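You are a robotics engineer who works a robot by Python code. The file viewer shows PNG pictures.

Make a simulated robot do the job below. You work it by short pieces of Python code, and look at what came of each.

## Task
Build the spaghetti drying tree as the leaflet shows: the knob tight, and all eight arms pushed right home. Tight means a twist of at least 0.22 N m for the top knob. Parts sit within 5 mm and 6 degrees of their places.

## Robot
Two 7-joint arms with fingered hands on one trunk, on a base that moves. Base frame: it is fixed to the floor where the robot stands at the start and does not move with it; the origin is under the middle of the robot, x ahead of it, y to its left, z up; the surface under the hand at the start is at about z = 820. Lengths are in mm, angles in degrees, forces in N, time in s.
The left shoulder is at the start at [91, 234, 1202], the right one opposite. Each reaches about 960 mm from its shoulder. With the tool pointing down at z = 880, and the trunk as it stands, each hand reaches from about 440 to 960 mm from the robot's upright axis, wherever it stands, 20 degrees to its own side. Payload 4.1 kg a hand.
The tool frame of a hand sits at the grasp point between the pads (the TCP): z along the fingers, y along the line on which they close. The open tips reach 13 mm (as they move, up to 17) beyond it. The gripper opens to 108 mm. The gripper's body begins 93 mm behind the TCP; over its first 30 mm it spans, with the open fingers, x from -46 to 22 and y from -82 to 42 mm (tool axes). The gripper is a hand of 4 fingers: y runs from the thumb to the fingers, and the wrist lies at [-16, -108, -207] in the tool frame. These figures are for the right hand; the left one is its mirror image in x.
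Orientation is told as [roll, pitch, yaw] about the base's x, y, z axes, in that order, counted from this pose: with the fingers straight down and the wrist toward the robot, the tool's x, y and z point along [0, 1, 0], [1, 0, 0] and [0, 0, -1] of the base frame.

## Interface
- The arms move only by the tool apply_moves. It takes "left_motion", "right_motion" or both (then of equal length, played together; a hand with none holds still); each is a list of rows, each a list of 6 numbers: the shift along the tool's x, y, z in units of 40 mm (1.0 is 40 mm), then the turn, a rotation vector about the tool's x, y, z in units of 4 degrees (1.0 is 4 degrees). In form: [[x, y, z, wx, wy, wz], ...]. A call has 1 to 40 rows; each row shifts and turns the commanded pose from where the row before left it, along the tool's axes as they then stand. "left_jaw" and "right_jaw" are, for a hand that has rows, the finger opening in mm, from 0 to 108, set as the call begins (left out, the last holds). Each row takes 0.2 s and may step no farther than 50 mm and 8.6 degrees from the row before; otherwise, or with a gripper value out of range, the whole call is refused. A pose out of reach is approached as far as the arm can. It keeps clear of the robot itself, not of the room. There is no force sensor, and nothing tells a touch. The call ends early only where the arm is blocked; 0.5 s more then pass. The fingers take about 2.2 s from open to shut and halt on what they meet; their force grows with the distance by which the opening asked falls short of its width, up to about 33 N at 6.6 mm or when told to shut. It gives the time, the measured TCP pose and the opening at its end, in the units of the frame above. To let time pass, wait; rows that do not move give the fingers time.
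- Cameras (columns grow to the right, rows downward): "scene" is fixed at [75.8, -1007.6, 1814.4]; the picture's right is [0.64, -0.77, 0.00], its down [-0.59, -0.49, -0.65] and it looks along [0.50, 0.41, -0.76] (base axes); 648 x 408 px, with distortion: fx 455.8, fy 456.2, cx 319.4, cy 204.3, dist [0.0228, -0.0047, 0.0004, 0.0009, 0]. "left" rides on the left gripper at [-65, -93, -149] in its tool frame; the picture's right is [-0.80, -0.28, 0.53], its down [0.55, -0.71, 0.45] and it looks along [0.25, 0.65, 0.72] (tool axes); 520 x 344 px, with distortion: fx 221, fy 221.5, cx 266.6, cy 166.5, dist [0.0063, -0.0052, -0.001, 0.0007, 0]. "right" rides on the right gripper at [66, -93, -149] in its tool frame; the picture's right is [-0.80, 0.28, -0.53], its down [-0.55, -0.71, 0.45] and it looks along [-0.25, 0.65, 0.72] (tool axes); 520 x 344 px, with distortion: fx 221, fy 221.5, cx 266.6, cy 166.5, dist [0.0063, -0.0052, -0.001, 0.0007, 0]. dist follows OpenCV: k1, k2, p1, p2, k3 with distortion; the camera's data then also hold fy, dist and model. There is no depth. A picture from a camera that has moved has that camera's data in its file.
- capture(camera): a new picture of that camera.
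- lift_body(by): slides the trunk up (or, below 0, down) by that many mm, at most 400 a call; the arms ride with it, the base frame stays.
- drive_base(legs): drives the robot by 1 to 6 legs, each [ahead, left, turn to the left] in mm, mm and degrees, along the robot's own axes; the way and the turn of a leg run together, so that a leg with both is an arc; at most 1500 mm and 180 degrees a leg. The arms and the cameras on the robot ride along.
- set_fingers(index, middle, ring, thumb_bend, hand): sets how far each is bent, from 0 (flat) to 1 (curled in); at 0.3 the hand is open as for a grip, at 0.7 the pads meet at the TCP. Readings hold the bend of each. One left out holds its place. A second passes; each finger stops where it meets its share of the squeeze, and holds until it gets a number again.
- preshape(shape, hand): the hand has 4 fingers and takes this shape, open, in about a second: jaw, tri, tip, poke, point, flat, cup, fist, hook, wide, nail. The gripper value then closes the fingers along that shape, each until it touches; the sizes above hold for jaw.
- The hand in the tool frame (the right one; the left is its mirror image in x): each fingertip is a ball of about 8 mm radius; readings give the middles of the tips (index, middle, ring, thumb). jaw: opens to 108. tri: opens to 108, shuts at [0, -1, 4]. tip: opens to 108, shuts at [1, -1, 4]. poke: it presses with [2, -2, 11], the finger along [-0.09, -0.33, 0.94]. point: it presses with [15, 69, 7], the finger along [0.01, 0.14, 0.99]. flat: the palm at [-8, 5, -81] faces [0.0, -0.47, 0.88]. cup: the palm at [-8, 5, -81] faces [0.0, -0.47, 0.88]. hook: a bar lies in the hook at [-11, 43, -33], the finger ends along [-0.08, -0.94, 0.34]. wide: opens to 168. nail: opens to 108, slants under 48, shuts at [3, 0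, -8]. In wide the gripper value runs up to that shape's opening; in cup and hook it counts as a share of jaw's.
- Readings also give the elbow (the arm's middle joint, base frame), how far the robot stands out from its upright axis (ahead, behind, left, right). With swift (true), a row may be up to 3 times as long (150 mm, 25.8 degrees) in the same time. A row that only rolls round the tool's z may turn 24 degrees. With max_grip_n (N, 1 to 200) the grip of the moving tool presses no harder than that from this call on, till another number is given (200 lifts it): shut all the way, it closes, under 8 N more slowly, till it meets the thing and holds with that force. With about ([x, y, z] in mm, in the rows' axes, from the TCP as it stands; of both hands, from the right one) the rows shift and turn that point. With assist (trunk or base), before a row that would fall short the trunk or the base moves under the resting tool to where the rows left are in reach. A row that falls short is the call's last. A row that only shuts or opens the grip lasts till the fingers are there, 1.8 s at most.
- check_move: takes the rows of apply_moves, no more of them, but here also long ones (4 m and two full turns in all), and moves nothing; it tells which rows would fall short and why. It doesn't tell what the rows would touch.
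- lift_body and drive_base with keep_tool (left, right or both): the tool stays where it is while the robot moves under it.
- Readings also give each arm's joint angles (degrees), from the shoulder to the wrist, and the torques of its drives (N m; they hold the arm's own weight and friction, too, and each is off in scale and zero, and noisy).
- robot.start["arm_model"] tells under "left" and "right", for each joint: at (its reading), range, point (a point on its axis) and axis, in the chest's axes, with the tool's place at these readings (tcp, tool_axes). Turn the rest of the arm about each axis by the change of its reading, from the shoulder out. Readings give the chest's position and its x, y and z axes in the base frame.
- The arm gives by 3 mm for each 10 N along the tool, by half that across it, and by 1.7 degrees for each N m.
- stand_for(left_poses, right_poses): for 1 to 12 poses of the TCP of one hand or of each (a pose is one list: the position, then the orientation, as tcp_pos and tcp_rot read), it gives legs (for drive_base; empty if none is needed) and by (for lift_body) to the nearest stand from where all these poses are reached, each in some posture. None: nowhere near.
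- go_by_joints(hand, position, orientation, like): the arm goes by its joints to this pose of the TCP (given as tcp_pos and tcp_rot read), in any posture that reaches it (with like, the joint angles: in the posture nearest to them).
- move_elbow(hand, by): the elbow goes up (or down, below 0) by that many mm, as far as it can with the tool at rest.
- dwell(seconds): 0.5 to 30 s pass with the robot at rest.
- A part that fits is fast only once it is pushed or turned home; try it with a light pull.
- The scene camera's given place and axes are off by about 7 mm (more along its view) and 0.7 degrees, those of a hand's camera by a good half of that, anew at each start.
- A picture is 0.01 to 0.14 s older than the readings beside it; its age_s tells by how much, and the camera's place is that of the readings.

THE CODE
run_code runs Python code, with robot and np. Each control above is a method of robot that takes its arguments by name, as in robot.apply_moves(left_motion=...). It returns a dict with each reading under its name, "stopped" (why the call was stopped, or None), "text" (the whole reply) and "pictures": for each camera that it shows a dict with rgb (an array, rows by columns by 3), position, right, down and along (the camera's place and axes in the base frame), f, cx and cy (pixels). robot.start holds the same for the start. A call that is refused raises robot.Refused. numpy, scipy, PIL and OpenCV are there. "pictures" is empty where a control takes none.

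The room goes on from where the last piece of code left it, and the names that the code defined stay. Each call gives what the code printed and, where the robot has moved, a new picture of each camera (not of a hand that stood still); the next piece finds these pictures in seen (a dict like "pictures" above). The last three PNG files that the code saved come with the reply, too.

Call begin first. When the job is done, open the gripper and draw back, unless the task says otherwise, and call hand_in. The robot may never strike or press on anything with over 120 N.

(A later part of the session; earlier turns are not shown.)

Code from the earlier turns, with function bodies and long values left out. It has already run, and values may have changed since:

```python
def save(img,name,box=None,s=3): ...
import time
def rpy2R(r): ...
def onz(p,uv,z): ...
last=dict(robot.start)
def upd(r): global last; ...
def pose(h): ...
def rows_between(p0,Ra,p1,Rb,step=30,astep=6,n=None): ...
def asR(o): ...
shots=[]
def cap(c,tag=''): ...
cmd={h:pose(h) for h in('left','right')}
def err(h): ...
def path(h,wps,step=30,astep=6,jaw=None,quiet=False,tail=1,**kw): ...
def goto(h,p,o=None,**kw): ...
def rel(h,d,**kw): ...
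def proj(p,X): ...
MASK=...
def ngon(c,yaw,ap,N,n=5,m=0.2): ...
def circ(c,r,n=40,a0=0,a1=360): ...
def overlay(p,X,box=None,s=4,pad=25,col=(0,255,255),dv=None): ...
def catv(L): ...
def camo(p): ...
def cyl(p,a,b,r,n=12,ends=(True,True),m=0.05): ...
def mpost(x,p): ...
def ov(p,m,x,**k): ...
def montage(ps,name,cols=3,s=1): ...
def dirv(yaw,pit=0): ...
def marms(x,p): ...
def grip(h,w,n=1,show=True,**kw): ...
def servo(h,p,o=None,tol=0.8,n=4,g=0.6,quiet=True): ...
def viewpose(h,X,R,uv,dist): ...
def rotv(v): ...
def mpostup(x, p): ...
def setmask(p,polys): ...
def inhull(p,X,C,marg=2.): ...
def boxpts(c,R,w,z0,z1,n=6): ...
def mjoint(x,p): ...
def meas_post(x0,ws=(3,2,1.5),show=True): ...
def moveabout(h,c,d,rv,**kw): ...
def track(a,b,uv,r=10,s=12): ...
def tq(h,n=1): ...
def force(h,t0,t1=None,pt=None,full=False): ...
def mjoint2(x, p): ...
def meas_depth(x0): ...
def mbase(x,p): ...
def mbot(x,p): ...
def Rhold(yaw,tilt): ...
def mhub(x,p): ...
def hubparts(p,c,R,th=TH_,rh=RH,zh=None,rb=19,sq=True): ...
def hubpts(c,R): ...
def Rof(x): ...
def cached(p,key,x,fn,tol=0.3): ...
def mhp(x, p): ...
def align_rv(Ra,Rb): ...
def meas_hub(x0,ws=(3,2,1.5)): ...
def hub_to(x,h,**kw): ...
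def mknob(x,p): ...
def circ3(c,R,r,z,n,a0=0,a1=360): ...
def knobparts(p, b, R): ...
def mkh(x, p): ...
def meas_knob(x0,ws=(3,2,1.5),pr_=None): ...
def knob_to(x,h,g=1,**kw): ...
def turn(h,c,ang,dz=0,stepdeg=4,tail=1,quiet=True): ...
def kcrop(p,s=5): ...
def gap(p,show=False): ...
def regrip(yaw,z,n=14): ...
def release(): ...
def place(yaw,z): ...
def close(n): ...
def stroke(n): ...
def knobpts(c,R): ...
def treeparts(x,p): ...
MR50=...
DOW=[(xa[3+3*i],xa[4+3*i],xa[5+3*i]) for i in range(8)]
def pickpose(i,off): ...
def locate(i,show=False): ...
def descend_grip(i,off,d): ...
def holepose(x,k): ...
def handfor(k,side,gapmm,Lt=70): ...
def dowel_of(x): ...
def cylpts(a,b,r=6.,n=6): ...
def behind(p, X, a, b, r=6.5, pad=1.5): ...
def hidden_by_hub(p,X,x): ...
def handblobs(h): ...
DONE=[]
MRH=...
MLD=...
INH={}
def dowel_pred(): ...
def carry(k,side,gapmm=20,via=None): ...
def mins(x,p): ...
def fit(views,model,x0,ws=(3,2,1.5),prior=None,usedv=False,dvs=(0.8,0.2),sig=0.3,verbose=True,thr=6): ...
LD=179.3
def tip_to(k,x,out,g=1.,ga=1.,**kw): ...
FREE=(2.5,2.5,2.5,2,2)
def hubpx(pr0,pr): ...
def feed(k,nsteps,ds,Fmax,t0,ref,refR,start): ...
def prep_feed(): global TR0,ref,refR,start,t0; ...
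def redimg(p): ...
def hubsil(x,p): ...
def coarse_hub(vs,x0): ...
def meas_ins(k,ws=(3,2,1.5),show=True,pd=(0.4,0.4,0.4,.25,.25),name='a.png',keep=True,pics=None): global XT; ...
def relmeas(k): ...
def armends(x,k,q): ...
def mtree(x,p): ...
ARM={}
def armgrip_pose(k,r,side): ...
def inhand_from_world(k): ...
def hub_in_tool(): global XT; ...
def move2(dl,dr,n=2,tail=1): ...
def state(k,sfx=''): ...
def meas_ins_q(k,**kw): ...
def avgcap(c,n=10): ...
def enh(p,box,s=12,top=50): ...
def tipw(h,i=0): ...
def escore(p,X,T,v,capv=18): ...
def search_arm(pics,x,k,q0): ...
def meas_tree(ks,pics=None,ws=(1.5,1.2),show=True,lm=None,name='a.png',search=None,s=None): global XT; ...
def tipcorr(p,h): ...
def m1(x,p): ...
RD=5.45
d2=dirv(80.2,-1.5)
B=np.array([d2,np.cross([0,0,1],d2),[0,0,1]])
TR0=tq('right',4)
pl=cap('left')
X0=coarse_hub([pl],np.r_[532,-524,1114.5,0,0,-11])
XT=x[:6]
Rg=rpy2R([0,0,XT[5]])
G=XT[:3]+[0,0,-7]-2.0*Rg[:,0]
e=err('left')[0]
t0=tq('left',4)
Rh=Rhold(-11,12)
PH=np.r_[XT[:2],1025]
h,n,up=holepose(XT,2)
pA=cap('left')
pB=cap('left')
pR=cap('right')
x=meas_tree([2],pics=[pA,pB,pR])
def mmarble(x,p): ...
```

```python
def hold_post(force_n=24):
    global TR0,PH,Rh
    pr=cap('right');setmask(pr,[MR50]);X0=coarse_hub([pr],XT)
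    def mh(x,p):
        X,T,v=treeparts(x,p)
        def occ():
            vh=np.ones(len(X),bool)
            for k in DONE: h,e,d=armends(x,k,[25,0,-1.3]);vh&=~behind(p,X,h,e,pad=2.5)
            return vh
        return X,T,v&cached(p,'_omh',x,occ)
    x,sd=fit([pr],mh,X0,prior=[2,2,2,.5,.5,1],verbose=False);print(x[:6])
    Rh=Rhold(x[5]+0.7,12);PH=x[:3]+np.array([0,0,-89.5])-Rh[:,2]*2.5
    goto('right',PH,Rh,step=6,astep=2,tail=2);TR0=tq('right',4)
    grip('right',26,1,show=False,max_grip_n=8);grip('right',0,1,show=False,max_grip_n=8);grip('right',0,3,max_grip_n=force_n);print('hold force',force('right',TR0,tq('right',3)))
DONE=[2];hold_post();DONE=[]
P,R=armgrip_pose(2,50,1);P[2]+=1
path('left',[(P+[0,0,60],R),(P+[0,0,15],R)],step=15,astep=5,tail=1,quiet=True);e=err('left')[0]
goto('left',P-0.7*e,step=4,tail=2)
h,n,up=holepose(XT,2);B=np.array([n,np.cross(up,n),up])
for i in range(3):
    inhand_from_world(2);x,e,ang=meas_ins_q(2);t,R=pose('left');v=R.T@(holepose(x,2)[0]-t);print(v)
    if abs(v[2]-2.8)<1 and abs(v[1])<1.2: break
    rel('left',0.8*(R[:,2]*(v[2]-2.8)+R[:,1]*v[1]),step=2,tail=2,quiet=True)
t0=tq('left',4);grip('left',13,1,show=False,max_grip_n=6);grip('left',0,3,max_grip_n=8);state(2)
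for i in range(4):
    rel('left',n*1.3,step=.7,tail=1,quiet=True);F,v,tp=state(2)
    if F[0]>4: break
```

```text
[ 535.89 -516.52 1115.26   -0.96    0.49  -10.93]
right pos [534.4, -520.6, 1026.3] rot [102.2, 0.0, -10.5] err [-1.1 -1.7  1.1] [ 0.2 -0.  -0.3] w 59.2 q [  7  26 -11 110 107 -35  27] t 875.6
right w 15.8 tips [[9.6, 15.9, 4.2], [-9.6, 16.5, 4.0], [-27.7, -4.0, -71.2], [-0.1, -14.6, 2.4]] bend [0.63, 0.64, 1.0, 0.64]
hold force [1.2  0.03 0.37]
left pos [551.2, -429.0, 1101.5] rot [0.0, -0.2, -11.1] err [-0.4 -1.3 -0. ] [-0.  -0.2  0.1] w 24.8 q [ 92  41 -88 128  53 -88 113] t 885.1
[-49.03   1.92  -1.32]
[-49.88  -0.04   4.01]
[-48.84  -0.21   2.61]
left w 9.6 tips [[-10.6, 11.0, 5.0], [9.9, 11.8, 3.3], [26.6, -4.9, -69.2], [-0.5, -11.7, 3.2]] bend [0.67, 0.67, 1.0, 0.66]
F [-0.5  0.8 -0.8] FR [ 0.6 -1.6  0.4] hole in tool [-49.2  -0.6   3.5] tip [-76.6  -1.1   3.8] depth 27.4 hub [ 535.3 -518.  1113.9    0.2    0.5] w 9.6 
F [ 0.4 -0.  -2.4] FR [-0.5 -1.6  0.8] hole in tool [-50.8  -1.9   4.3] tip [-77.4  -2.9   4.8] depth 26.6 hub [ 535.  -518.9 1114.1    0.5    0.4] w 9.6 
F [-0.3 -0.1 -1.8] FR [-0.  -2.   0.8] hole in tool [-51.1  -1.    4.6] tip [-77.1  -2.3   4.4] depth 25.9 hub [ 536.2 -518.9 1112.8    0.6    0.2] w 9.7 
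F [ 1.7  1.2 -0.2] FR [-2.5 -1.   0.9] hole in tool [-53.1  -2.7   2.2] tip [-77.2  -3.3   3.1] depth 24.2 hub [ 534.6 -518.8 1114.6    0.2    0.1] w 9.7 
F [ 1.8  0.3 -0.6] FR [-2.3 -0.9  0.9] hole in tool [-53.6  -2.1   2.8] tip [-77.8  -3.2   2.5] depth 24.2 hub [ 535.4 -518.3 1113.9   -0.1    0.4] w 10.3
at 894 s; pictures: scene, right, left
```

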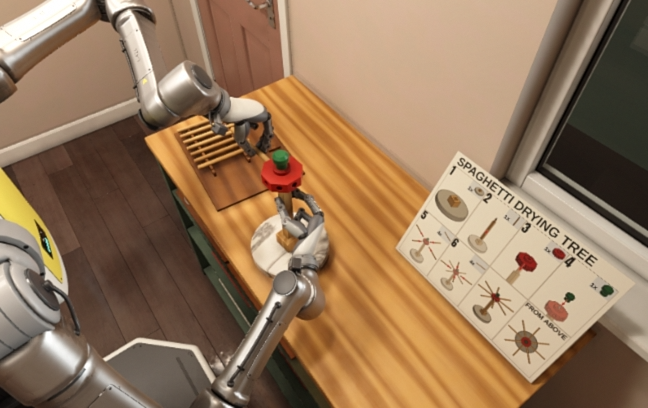

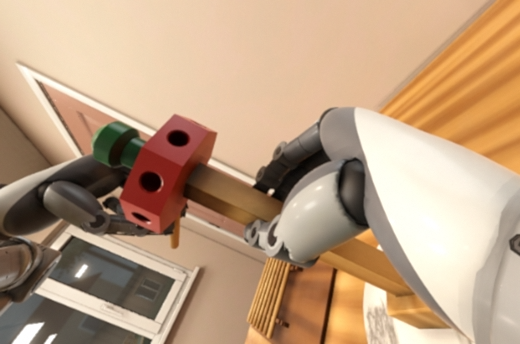

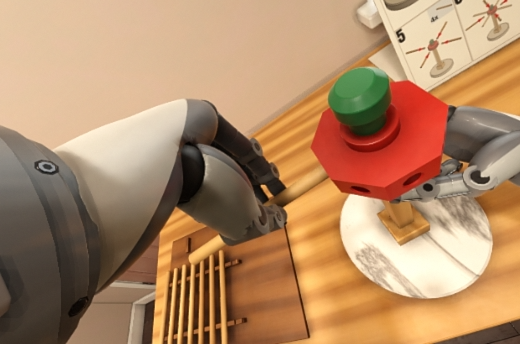

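```python
def seat(k,Fend=6,maxn=14,ds=1.3,verbose=True):
    h,n,up=holepose(XT,k);B=np.array([n,np.cross(up,n),up]);out=[]
    for i in range(maxn):
        F=B@force('left',t0);lat=-0.15*np.clip(F[1],-5,5)*B[1]*(abs(F[1])>1.5)-0.2*np.clip(F[2],-5,5)*B[2]*(abs(F[2])>2)
        rel('left',-n*ds+lat,step=1,tail=1,quiet=True);F=B@force('left',t0,tq('left',2));out.append(F.round(1))
        if F[0]<-Fend: break
    if verbose: print('seat',[list(map(float,o)) for o in out])
    return F
def letgo():
    grip('left',30,1,show=False);grip('left',30,1,show=False);rel('left',[0,0,75],step=10,tail=0,quiet=True)
grip('left',0,1,show=False,max_grip_n=12);seat(2);state(2);letgo();DONE=[2]
def pickpose(i,off):
    c=np.r_[DOW[i][:2],852.5];R=rpy2R([0,0,DOW[i][2]-90]);return c+R[:,0]*off,R
def fetch(i,side,via=None):
    off=-20*side;P_,R_=pickpose(i,off);grip('left',26,1,show=False)
    path('left',(via or [])+[([650,-270,1190],[0,0,-70]),(P_+[0,0,170],R_),(P_+[0,0,33]+R_[:,1]*4,None)],step=28,astep=6,tail=2)
    d=locate(i);return descend_grip(i,off,d)
GN=12
fetch(1,-1)
pl=cap('left');save(pl['rgb'],'a.png',(130,60,520,344),3)
```

```text
seat [[0.4, 1.6, 0.4], [-0.7, 0.5, -0.7], [-1.9, 0.9, -2.0], [-3.1, 0.8, -2.3], [-4.7, 1.3, -2.8], [-4.9, -0.3, -2.7], [-6.4, -0.0, -2.9]]
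F [-6.4 -0.1 -2.9] FR [ 7.4 -2.2 -0.7] hole in tool [-52.6  -2.6   4.1] tip [-77.4  -4.1   3. ] depth 24.8 hub [ 533.4 -524.9 1113.9    1.3    0. ] w 9.3 
left pos [664.7, -173.4, 888.5] rot [0.0, -0.1, -110.1] err [-0.  -2.4  3. ] [-0.1  0.   0.3] w 25.0 q [ 58  60 -72  87 118 -57 -73] t 914.0
dowel 1 offset [-1.5  -0.42  0.8  -0.  ]
down: off in tool [ 0.2   3.53 -0.1 ] sh 4.5 F [-0.34 -0.07  0.59] [-10.2  19.2   4.1  10.3  19.2   3.3   0.6 -20.    2.7]
left w 12.0 tips [[-8.7, 10.0, 2.9], [9.9, 10.3, 2.7], [26.7, -4.2, -70.9], [-0.7, -12.9, 1.3]] bend [0.69, 0.69, 1.0, 0.66]
lifted 10.7 [ -9.8  11.6   4.4   9.9  10.3   2.7  -1.1 -10.7   2.2]
at 922 s; pictures: scene, left, a.png
```

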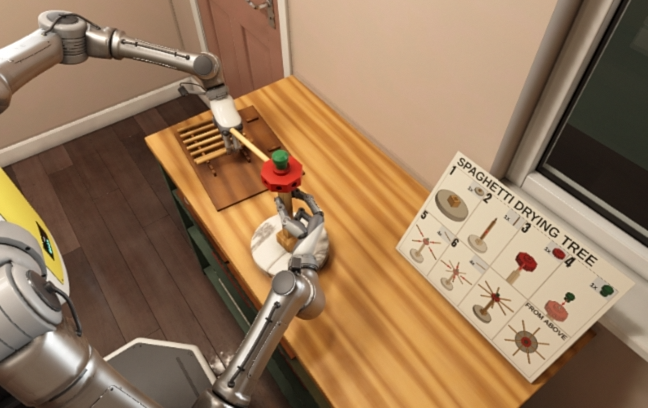

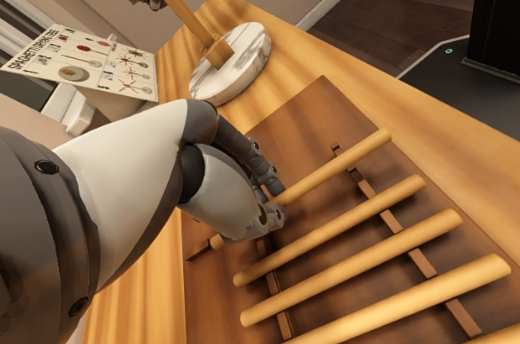

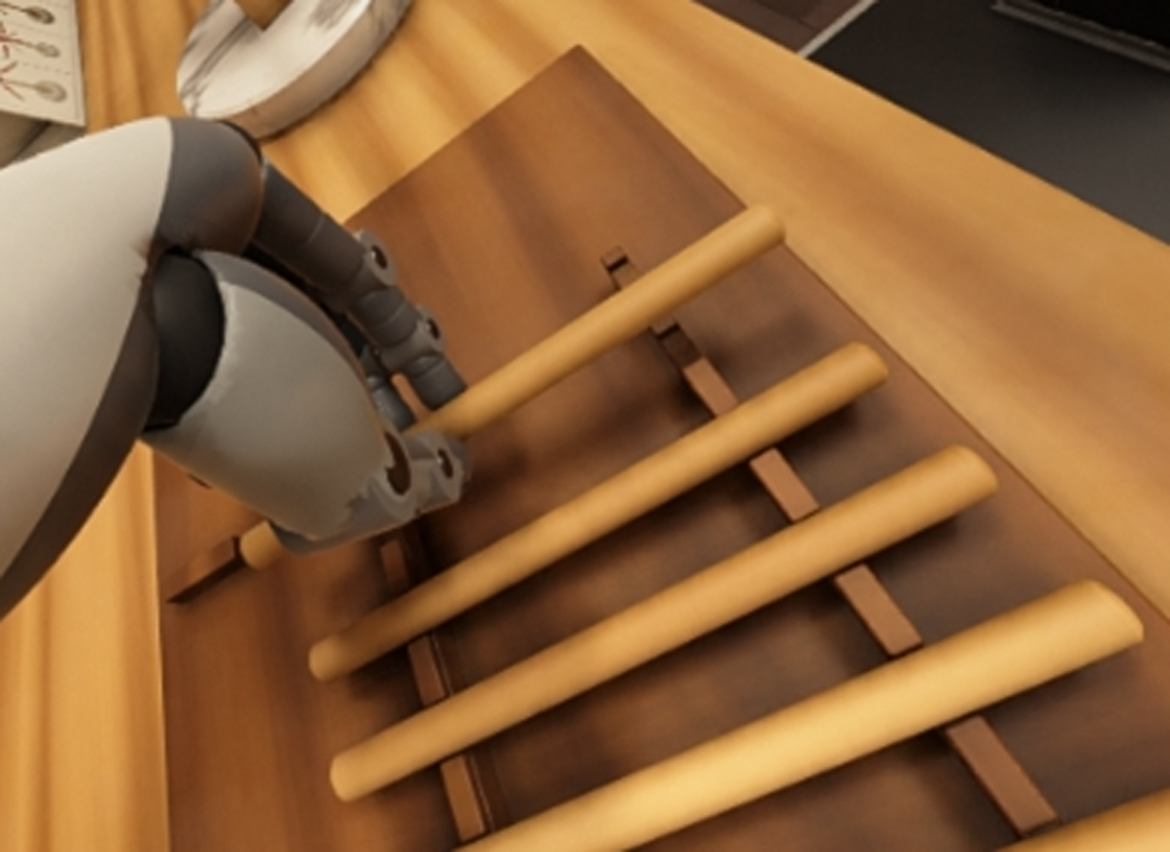

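```python
def carry(k,side,gapmm=22,via=None):
    P,R=handfor(k,side,gapmm);h,n,up=holepose(XT,k)
    INH['tip']=np.array([-70.*side,0,2.7]);INH['d']=np.array([1.*side,0,0])
    p0,R0_=cmd['left'];w=[(np.r_[p0[:2],1000],None),([665,-230,1205],[0,0,-85])]+(via or [])+[(np.r_[(P+n*8)[:2],1205],R),(P+n*8+[0,0,30],None),(P,R)]
    pp,RR=p0,R0_;rows=[]
    for p,o in w:
        Rb=RR if o is None else asR(o);rows+=rows_between(pp,RR,np.array(p,float),Rb,70,14);pp,RR=np.array(p,float),Rb
    c=robot.check_move(left_motion=rows)['text'].split('\n')[0];print(c)
    if 'every row' not in c: return False
    path('left',w,step=28,astep=5,tail=2);return True
XT[:]=[534.5,-518.5,1114,0,0,-11]
if carry(6,-1,via=[([600,-450,1210],[0,0,-45])]):
    x,e,ang=meas_ins(6,ws=(4,3,2,1.5),pd=FREE)
```

```text
every row is in reach
left pos [508.7, -652.9, 1106.0] rot [0.1, 0.0, -11.1] err [-0.2 -2.7  1.2] [ 0.1 -0.  -0.1] w 10.0 q [106   9 -90  93  66 -83 114] t 931.3
hub [ 533.9 -520.8 1115.9   -0.2    0.3  -11.1] | tip (out,side,up) [20.66 -3.07 -3.91] ang [-2.   4.8] | in hand [71.6 -3.8  6.1] [-0.99 -0.03 -0.09] [(130, 0.19), (85, 0.24)]
at 931 s; pictures: scene, left, a.png
```

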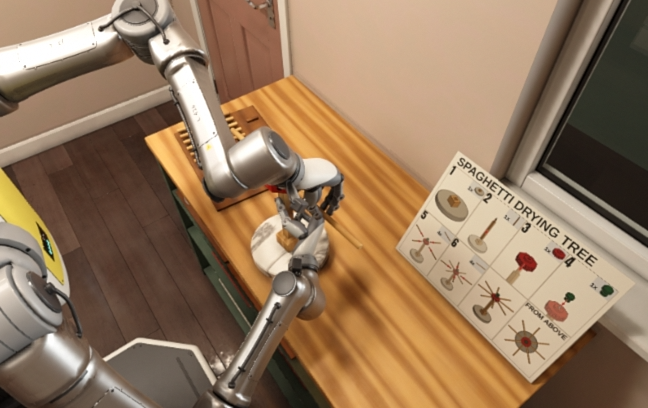

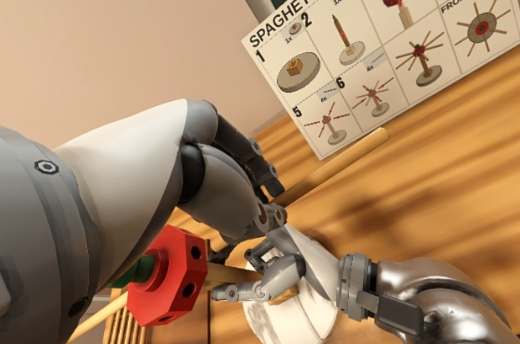

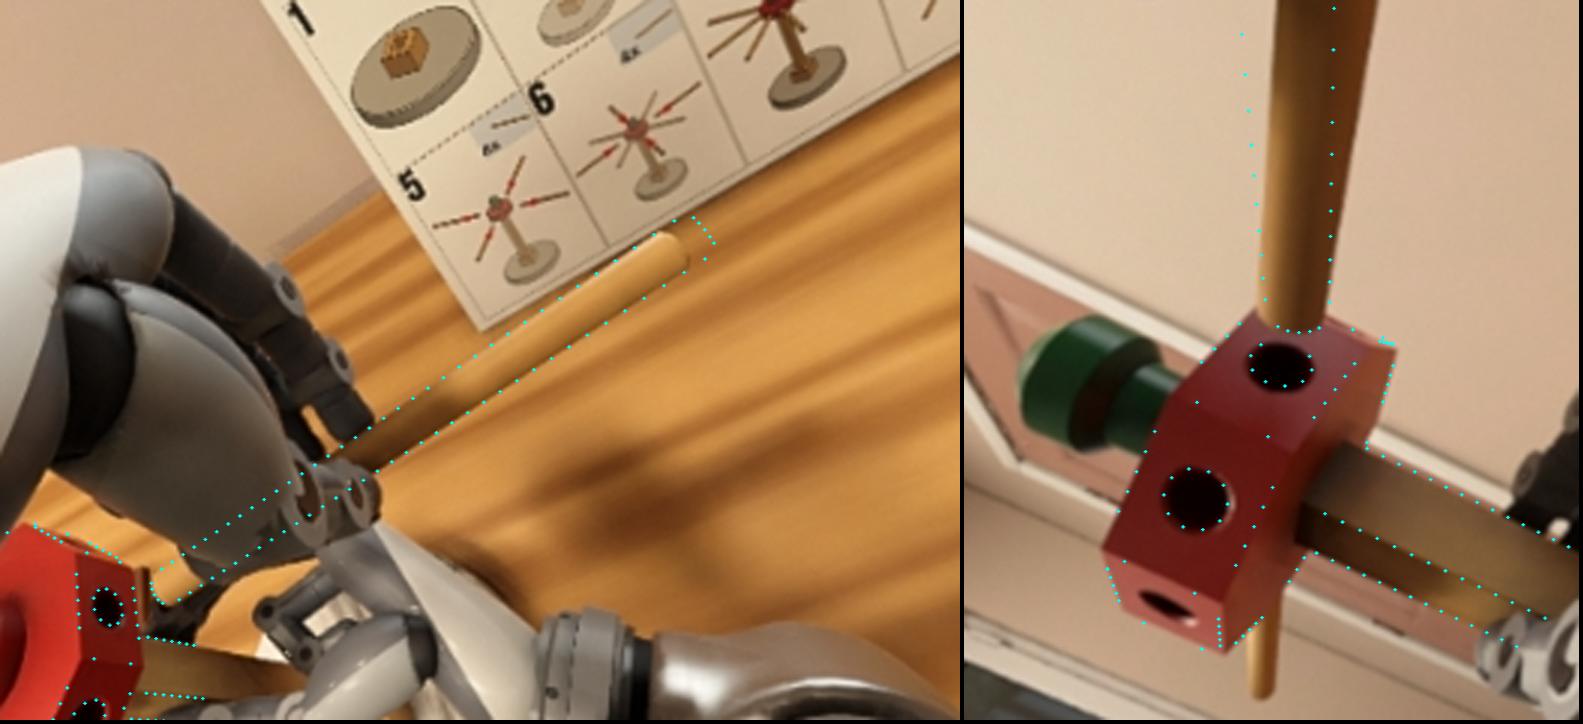

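```python
def done_occ(p,X,x):
    v=np.ones(len(X),bool)
    for k in DONE: h,e,d=armends(x,k,ARM.get(k,[25,0,-1.3]));v&=~behind(p,X,h,e,pad=2.)
    for A,B_,r in p.get('blobs',[]): v&=~behind(p,X,A,B_,r)
    return v
def xd_of(a,b): d=(b-a)/np.linalg.norm(b-a);return np.r_[a,np.degrees(np.arctan2(d[1],d[0])),np.degrees(np.arcsin(d[2]))]
def meas_ins(k,show=True,free=True,name='a.png',pics=None,quiet=False):
    global XT
    pl,pr=pics or (cap('left'),cap('right'))
    setmask(pl,[MLD]);setmask(pr,[MRH]);pr['blobs']=handblobs('left');pl['dvs']=(.01,.003);pr['dvs']=(2,.3)
    for p in(pl,pr):
        for kk in('dv','_oin','_otr','_omh','_od'): p.pop(kk,None)
    XT=coarse_hub([pl,pr],XT);xd0=dowel_pred();a0,d0=dowel_of(xd0)
    def mh(x,p):
        X,T,v=treeparts(x,p);return X,T,v&cached(p,'_omh',x,lambda:done_occ(p,X,x)&~behind(p,X,a0,a0+d0*180,pad=3.5))
    x,sd=fit([pl,pr],mh,XT,ws=(4,2.5,1.5),prior=[2.5,2.5,2,.8,.8,1.5],usedv=True,verbose=False,thr=5);XT=x[:6].copy();pl['dv']=x[6:12];pr['dv']=x[12:18];q1=fit.q
    def md(xx,p):
        a,d=dowel_of(xx);X,T,v=catv(cyl(p,a,a+d*LD,RD,36,m=0.015));return X,T,v&cached(p,'_od',xx,lambda:done_occ(p,X,XT)&~hidden_by_hub(p,X,XT),tol=1.5)
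    xd=xd0;o=camo(pl)
    if free:
        vis={p['cam']:md(xd0,p)[2] for p in(pl,pr)}
        def sc(a,b,ps,part=None):
            s=0
            for p in ps:
                X,T,_=catv(cyl(p,a,b,RD,36,m=0.015));m=vis[p['cam']].copy()
                if part=='end': m[:72]=False
                s+=escore(p,X,T,m)
            return s
        a,b=a0,a0+d0*LD;nrm=np.cross(a-o,b-o);nrm/=np.linalg.norm(nrm);los=np.cross(nrm,d0);g=np.arange(-5,5.1,.6)
        i,j=max(((i,j) for i in g for j in g),key=lambda t:sc(a+nrm*t[0],b+nrm*t[1],[pl])-1.0*(t[0]**2+t[1]**2));a,b=a+nrm*i,b+nrm*j
        i,j=max(((i,j) for i in g for j in g),key=lambda t:sc(a+los*t[0],b+los*t[1],[pr])-1.0*(t[0]**2+t[1]**2));a,b=a+los*i,b+los*j
        d=(b-a)/np.linalg.norm(b-a);i=max(np.arange(-5,5.1,.4),key=lambda t:sc(a+d*t,a+d*(LD+t),[pl,pr],'end')-1.0*t*t);xd=xd_of(a+d*i,b+d*i)
    x,sd=fit([pl,pr],md,xd,ws=(1.8,1.3) if free else (2,1.3),prior=[1,1,1,.6,.6] if free else [.4,.4,.4,.25,.25],verbose=False,thr=4);x=np.r_[XT,x[:5]]
    h,n,up=holepose(x,k);s=np.cross(up,n);a,d=dowel_of(x[6:]);B=np.array([n,s,up])
    t,R=pl['tcp'];INH['tip'],INH['d']=R.T@(a-t),R.T@d;e=B@(a-h);ang=np.degrees((B@d)[1:])
    if not quiet: print('hub',x[:6].round(1),'| tip (out,side,up)',e.round(1),'ang',ang.round(1),'| in hand',INH['tip'].round(1),INH['d'].round(3),q1,fit.q)
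    if show:
        ims=[]
        for p in(pl,pr):
            X1,_,v1=mh(XT,p);X2,_,v2=md(x[6:],p);m=np.vstack([X1[v1],X2[v2]])
            if p is pl: b=(110,50,490,335)
            else: c=proj(p,h)[0].astype(int);b=(max(0,c[0]-100),max(0,c[1]-140),min(520,c[0]+100),min(344,c[1]+145))
            ims.append(overlay(p,m,box=b,s=2.7))
        montage(ims,name,2)
    return x,e,ang
INH['tip']=np.array([70.,0,2.7]);INH['d']=np.array([-1.,0,0])
t_=time.time();x,e,ang=meas_ins(6);print(time.time()-t_)
```

```text
hub [ 534.3 -520.1 1115.3   -0.     0.1  -11. ] | tip (out,side,up) [20.7 -3.3 -3.6] ang [0.8 0.4] | in hand [72.3 -3.7  6.5] [-1.    0.01 -0.01] [(87, 0.28), (78, 0.24)] [(44, 0.33), (17, 0.19)]
10.71730899810791
at 931 s; pictures: a.png
```

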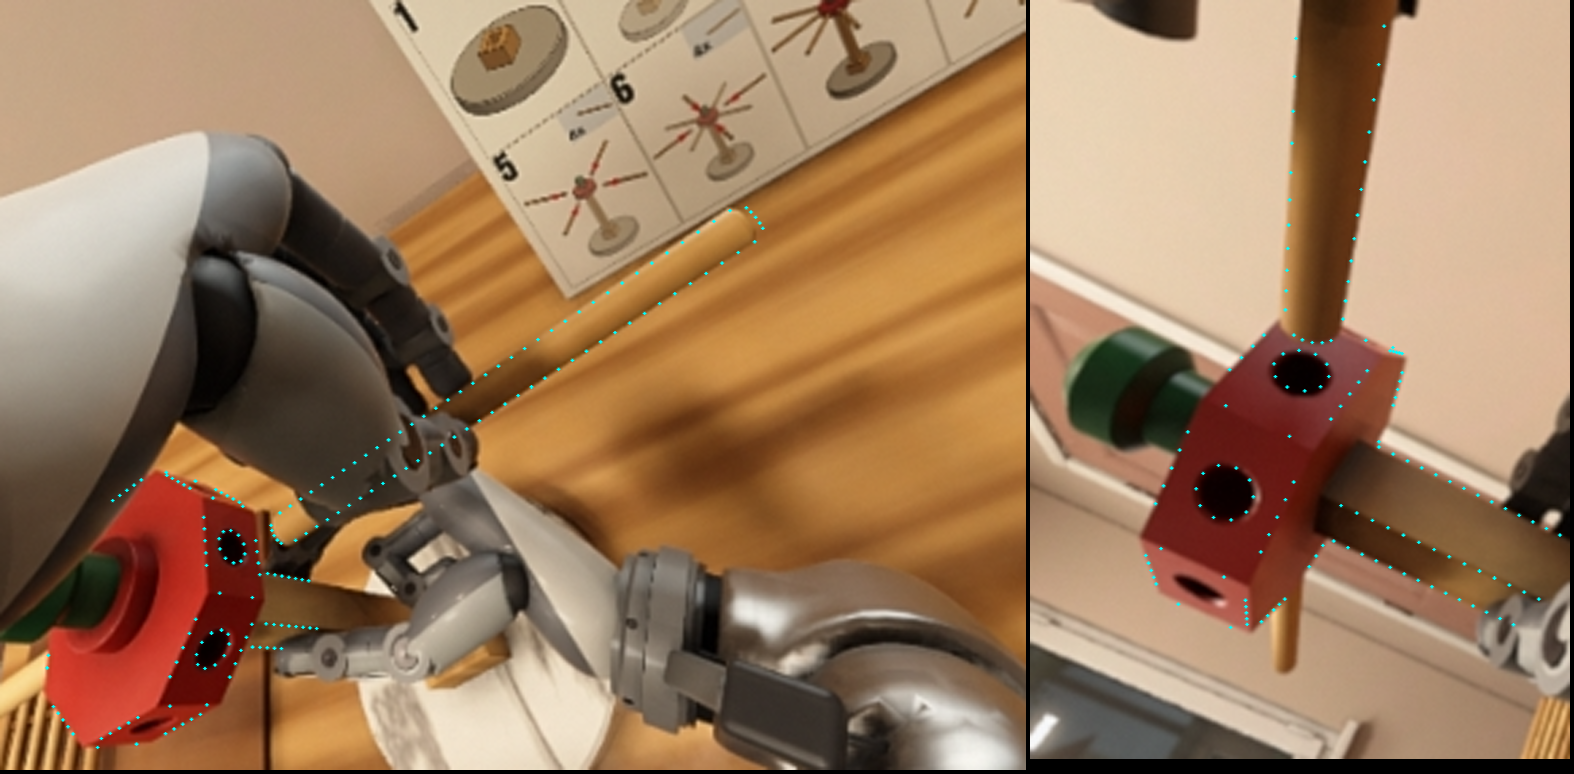

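```python
pl,pr=shots[-2:];a,d=dowel_of(x[6:]);X,T,v=catv(cyl(pl,a,a+d*LD,RD,36,m=0.015))
montage([overlay(pl,X,box=(185,210,255,280),s=10),overlay(pl,X,box=(320,115,400,185),s=10)],'a.png',2);print(pr['dv'],last['left_fingertips'])
```

```text
[-1.35  0.33 -0.43  0.09  0.03 -0.12] [[-9.8, 11.6, 4.4], [9.6, 9.8, 4.0], [26.7, -4.2, -70.9], [-0.7, -12.0, 2.3]]
at 931 s; pictures: a.png
```

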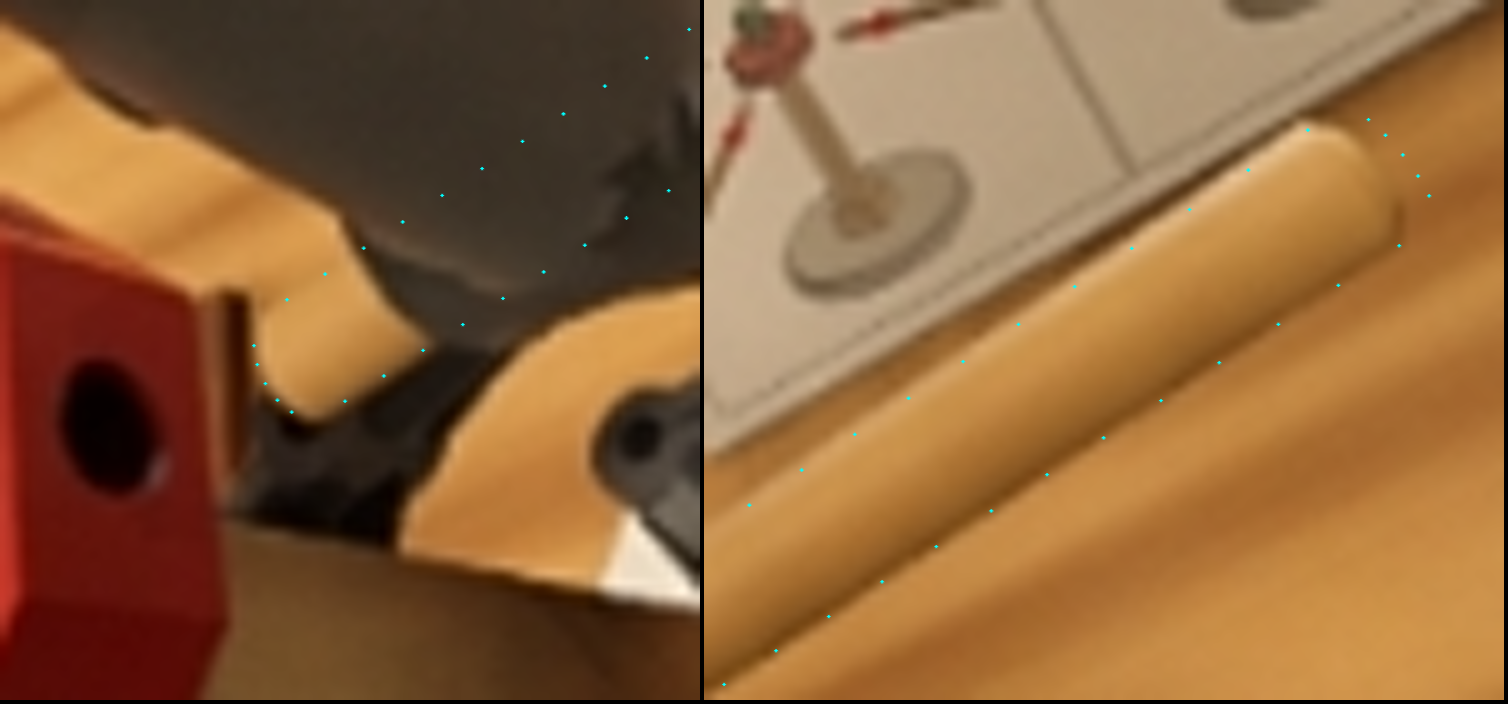

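```python
LD=178.5
def approach(k,x,tol=0.9):
    tip_to(k,x,9,step=4,tail=2);x,e,ang=meas_ins(k,show=False,free=False)
    tip_to(k,x,4,g=0.7,ga=.6,step=2,tail=2);x,e,ang=meas_ins(k,free=False)
    for i in range(3):
        if np.hypot(e[1],e[2])<tol: break
        tip_to(k,x,min(e[0],4),g=0.55,ga=0,step=1,tail=2);x,e,ang=meas_ins(k,free=False)
    return x,e,ang
def insert(k,e):
    global t0,start
    h,n,up=holepose(XT,k);B=np.array([n,np.cross(up,n),up]);t0=tq('left',4);start=pose('left')[0];out=[];dep=-e[0]
    for i in range(30):
        ds=2 if dep<5 or dep>19 else 4
        F=B@force('left',t0);lat=-0.15*np.clip(F[1],-5,5)*B[1]*(abs(F[1])>1.8)-0.2*np.clip(F[2],-5,5)*B[2]*(abs(F[2])>2.2)
        rel('left',-n*ds+lat*(dep>5),step=1 if ds==2 else 2,tail=1,quiet=True);F=B@force('left',t0,tq('left',2));dep=(start-pose('left')[0])@n-e[0];out.append((round(float(dep),1),*map(float,F.round(1))))
        if F[0]<(-3 if dep<18 else -6) or dep>36: break
    print(out);return dep,F
x,e,ang=approach(6,x)
if np.hypot(e[1],e[2])<1.3:
    dep,F=insert(6,e);x,e,ang=meas_ins(6,free=False,name='b.png')
```

```text
hub [ 534.2 -521.7 1114.9   -0.1    0.3  -11.1] | tip (out,side,up) [6.6 0.1 1.2] ang [0.1 0.8] | in hand [72.  -3.6  6.6] [-1.    0.01 -0.02] [(70, 0.21), (67, 0.25)] [(45, 0.38), (5, 0.3)]
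hub [ 534.2 -520.5 1115.3   -0.     0.1  -10.9] | tip (out,side,up) [ 4.2  0.1 -0.3] ang [-0.2 -0.2] | in hand [72.4 -3.4  5.8] [-1.    0.01 -0.01] [(63, 0.22), (72, 0.23)] [(42, 0.26), (15, 0.57)]
[(-3.3, -0.1, 0.1, 0.5), (0.7, -0.1, 0.1, 0.2), (3.0, 0.2, -0.0, 0.3), (4.8, 0.3, 0.3, -0.4), (6.6, 0.1, -0.2, 0.3), (10.3, 0.2, 0.2, 0.2), (14.2, 0.0, -0.3, 0.3), (17.8, 0.2, 0.1, -0.5), (23.3, -0.2, -0.0, 0.2), (24.4, 0.4, 0.3, -0.4), (27.4, 0.3, -0.1, 0.0), (28.8, -0.1, -0.6, 0.5), (31.7, -0.0, -0.3, 0.3), (32.8, 0.1, -1.1, 1.3), (34.4, -0.6, -1.1, 1.1), (35.7, -0.4, -0.9, 0.9), (38.0, -0.1, -0.6, 0.5)]
hub [ 534.9 -520.2 1114.6   -0.1    0.3  -11. ] | tip (out,side,up) [-37.6  -0.    1.3] ang [-0.5 -0.4] | in hand [72.4 -3.8  5.8] [-1.    0.   -0.01] [(52, 0.14), (65, 0.23)] [(15, 0.29), (4, 0.17)]
at 957 s; pictures: scene, left, a.png, b.png
```

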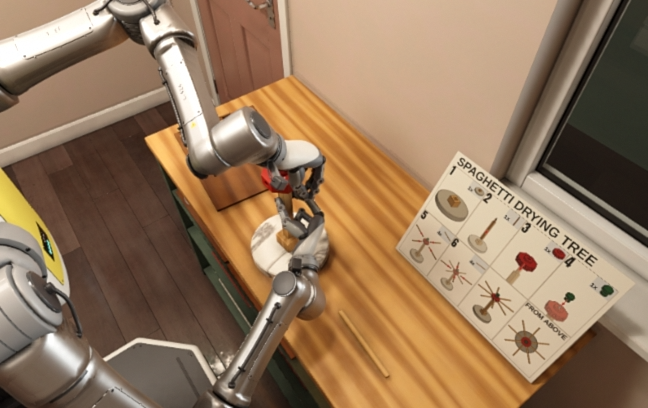

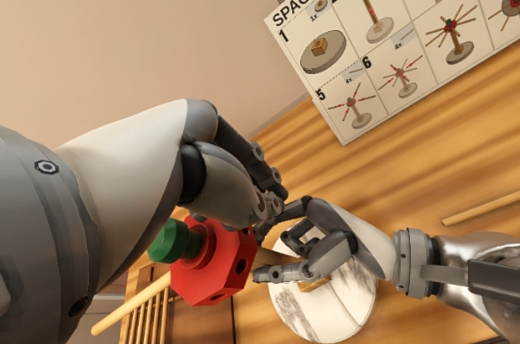

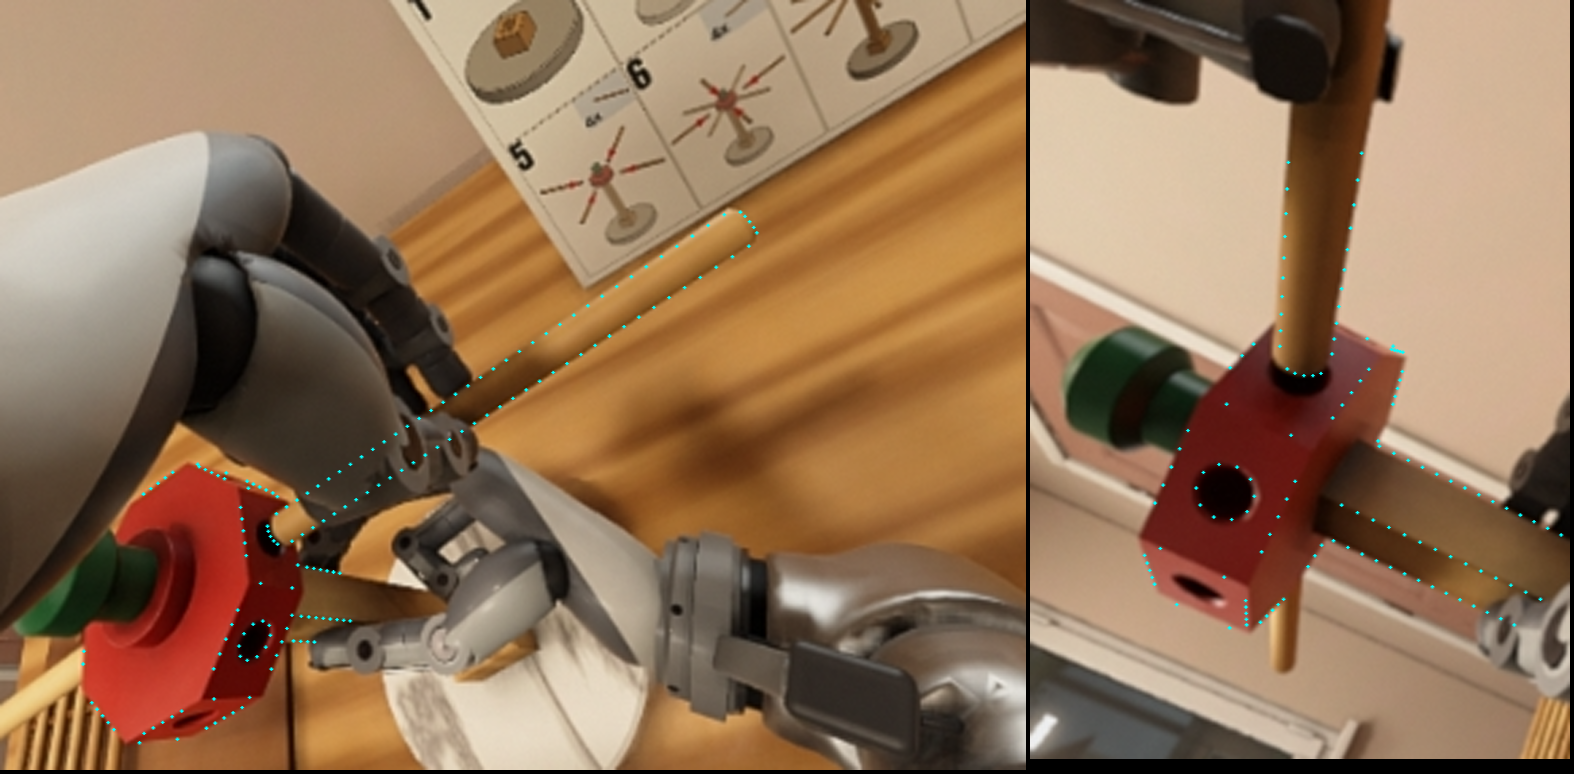

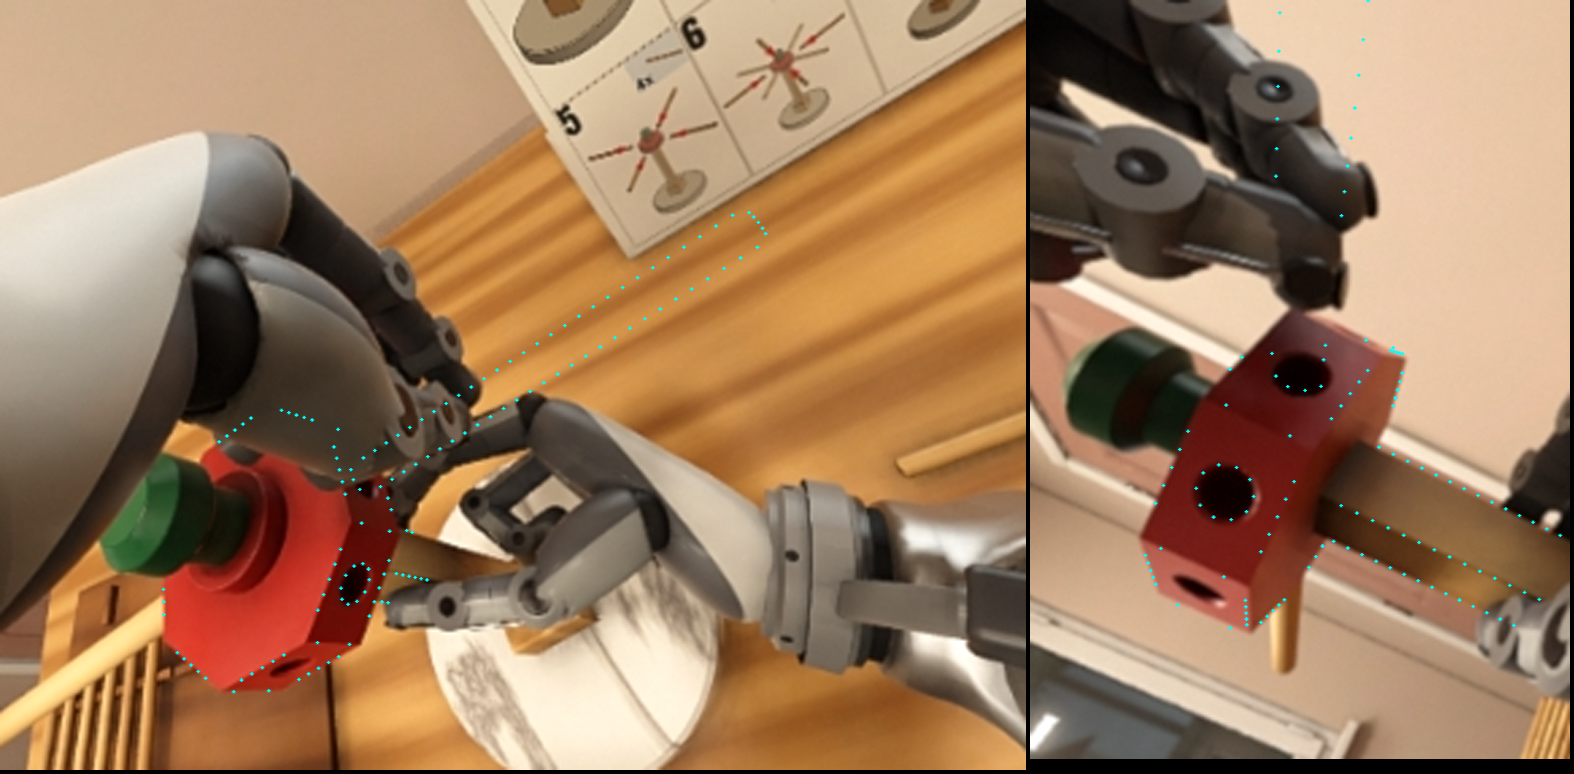

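```python
s1=cap('scene')
h,n,up=holepose(XT,6);rel('left',n*25,step=10,quiet=True);grip('left',26,1,show=False);rel('left',[0,0,110],step=20,quiet=True)
goto('left',[600,-380,1230],[0,0,-30],quiet=True)
s2=cap('scene');print('moved px',track(s1,s2,(342,314),7,8),track(s1,s2,(386,374),7,8))
grip('right',70,2,show=False);rel('right',-Rh[:,2]*70,step=12,quiet=True)
A_=onz(s2,(340.5,312),829.5);B_=onz(s2,(388,376),829.5);print(A_,B_,np.linalg.norm(A_-B_),'socket by scene',onz(dict(robot.start['pictures']['scene'],cam='scene'),(299.5,236),884.5))
path('right',[([500,-680,1010],Rh),([470,-760,980],[0,0,-12])],step=20,astep=5,tail=2)
pr=cap('right');save(pr['rgb'],'a.png',None,2.5)
```

```text
moved px [-0.05  0.07  1.  ] [ 0.   -0.01  1.  ]
[ 492.25 -725.59  829.5 ] [ 440.01 -895.26  829.5 ] 177.5292008620542 socket by scene [ 567.3  -533.23  884.5 ]
right pos [467.4, -761.6, 980.3] rot [0.0, 0.1, -11.9] err [-2.6 -1.6  0.3] [0.  0.1 0.1] w 70.4 q [ 18  63 -28 128  36 -75  52] t 973.3
at 973 s; pictures: scene, right, left, a.png
```

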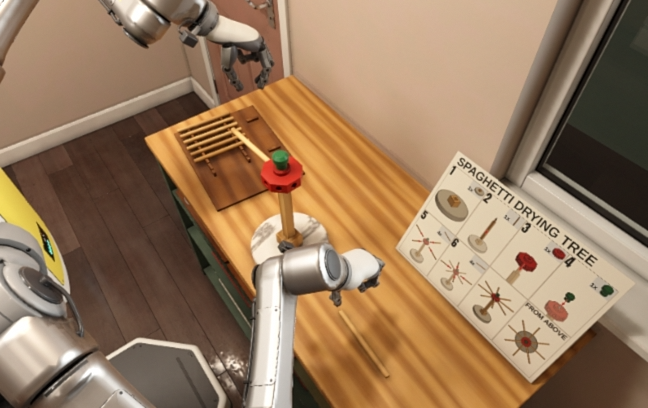

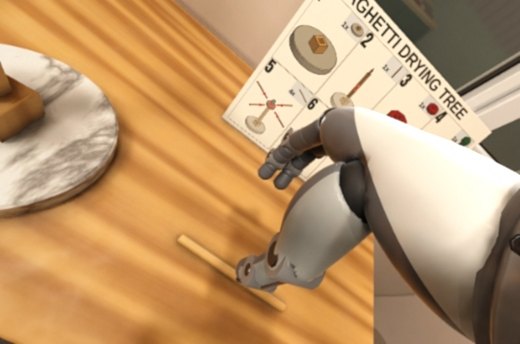

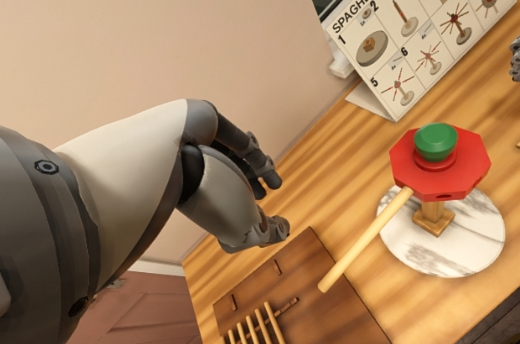

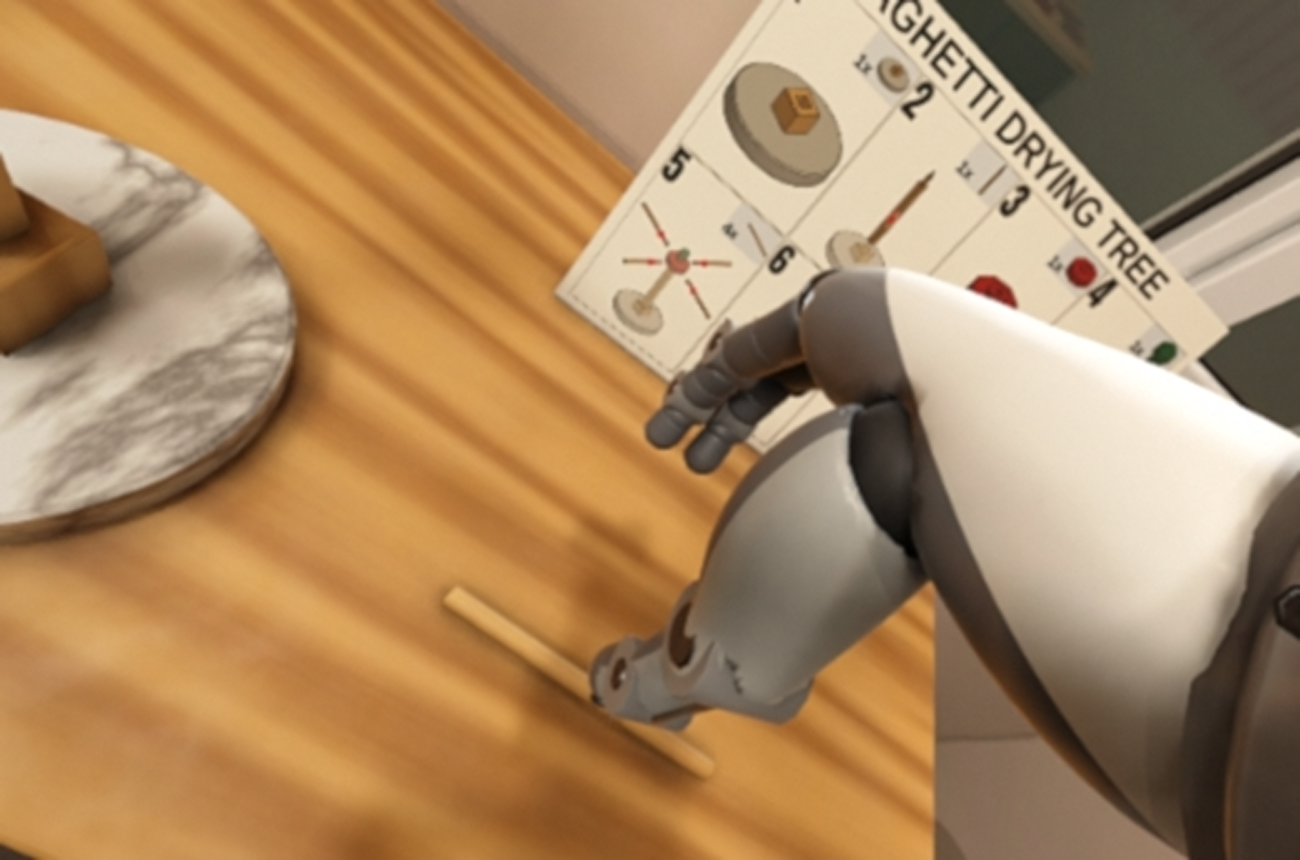

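```python
import inspect, time
ps=cap('scene');pl=cap('left');pr=cap('right')
montage([ps,pl,pr],'a.png',2,1.3)
print(onz(pr,(181,238),829.5),onz(pr,(282,307),829.5))
```

```text
[ 471.58 -732.14  829.5 ] [ 418.05 -894.88  829.5 ]
at 973 s; pictures: a.png
```

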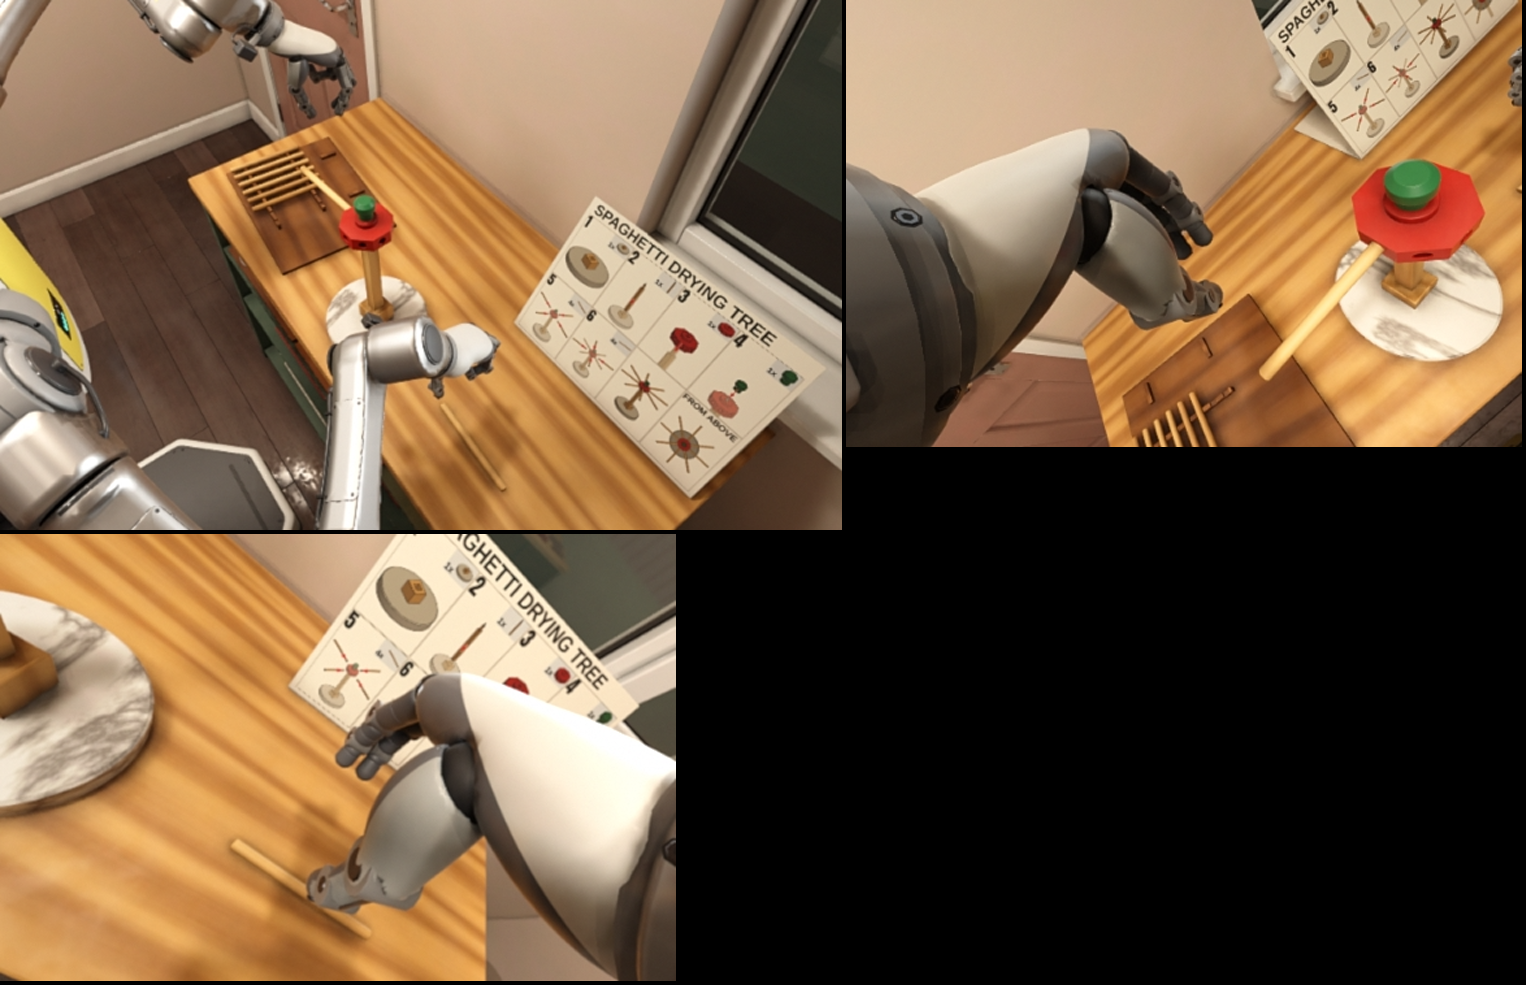

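```python
upd(robot.preshape(shape='nail',hand='right'))
grip('right',60,2)
cmd['right']=pose('right')
goto('right',[440,-810,960],[0,0,-18],tail=2)
p1=cap('right')
goto('right',[400,-800,900],[0,0,-18],tail=2)
p2=cap('right')
montage([p1,p2],'a.png',2,1.5)
```

```text
right w 59.5 tips [[0.1, 36.8, -1.5], [-10.4, -4.1, -51.1], [-27.0, -8.0, -59.2], [-2.8, -36.9, -4.3]] bend [0.51, 0.93, 0.95, 0.4]
right pos [440.3, -808.4, 960.5] rot [-0.1, -0.3, -17.8] err [0.3 1.6 0.5] [-0.2 -0.3  0.2] w 58.6 q [ 10  65 -23 127  34 -71  53] t 977.4
right pos [400.8, -799.9, 897.9] rot [-0.1, -0.3, -17.8] err [ 0.8  0.1 -2.1] [-0.2 -0.3  0.2] w 58.6 q [  1  62 -24 127  25 -65  54] t 978.5
at 979 s; pictures: scene, right, a.png
```

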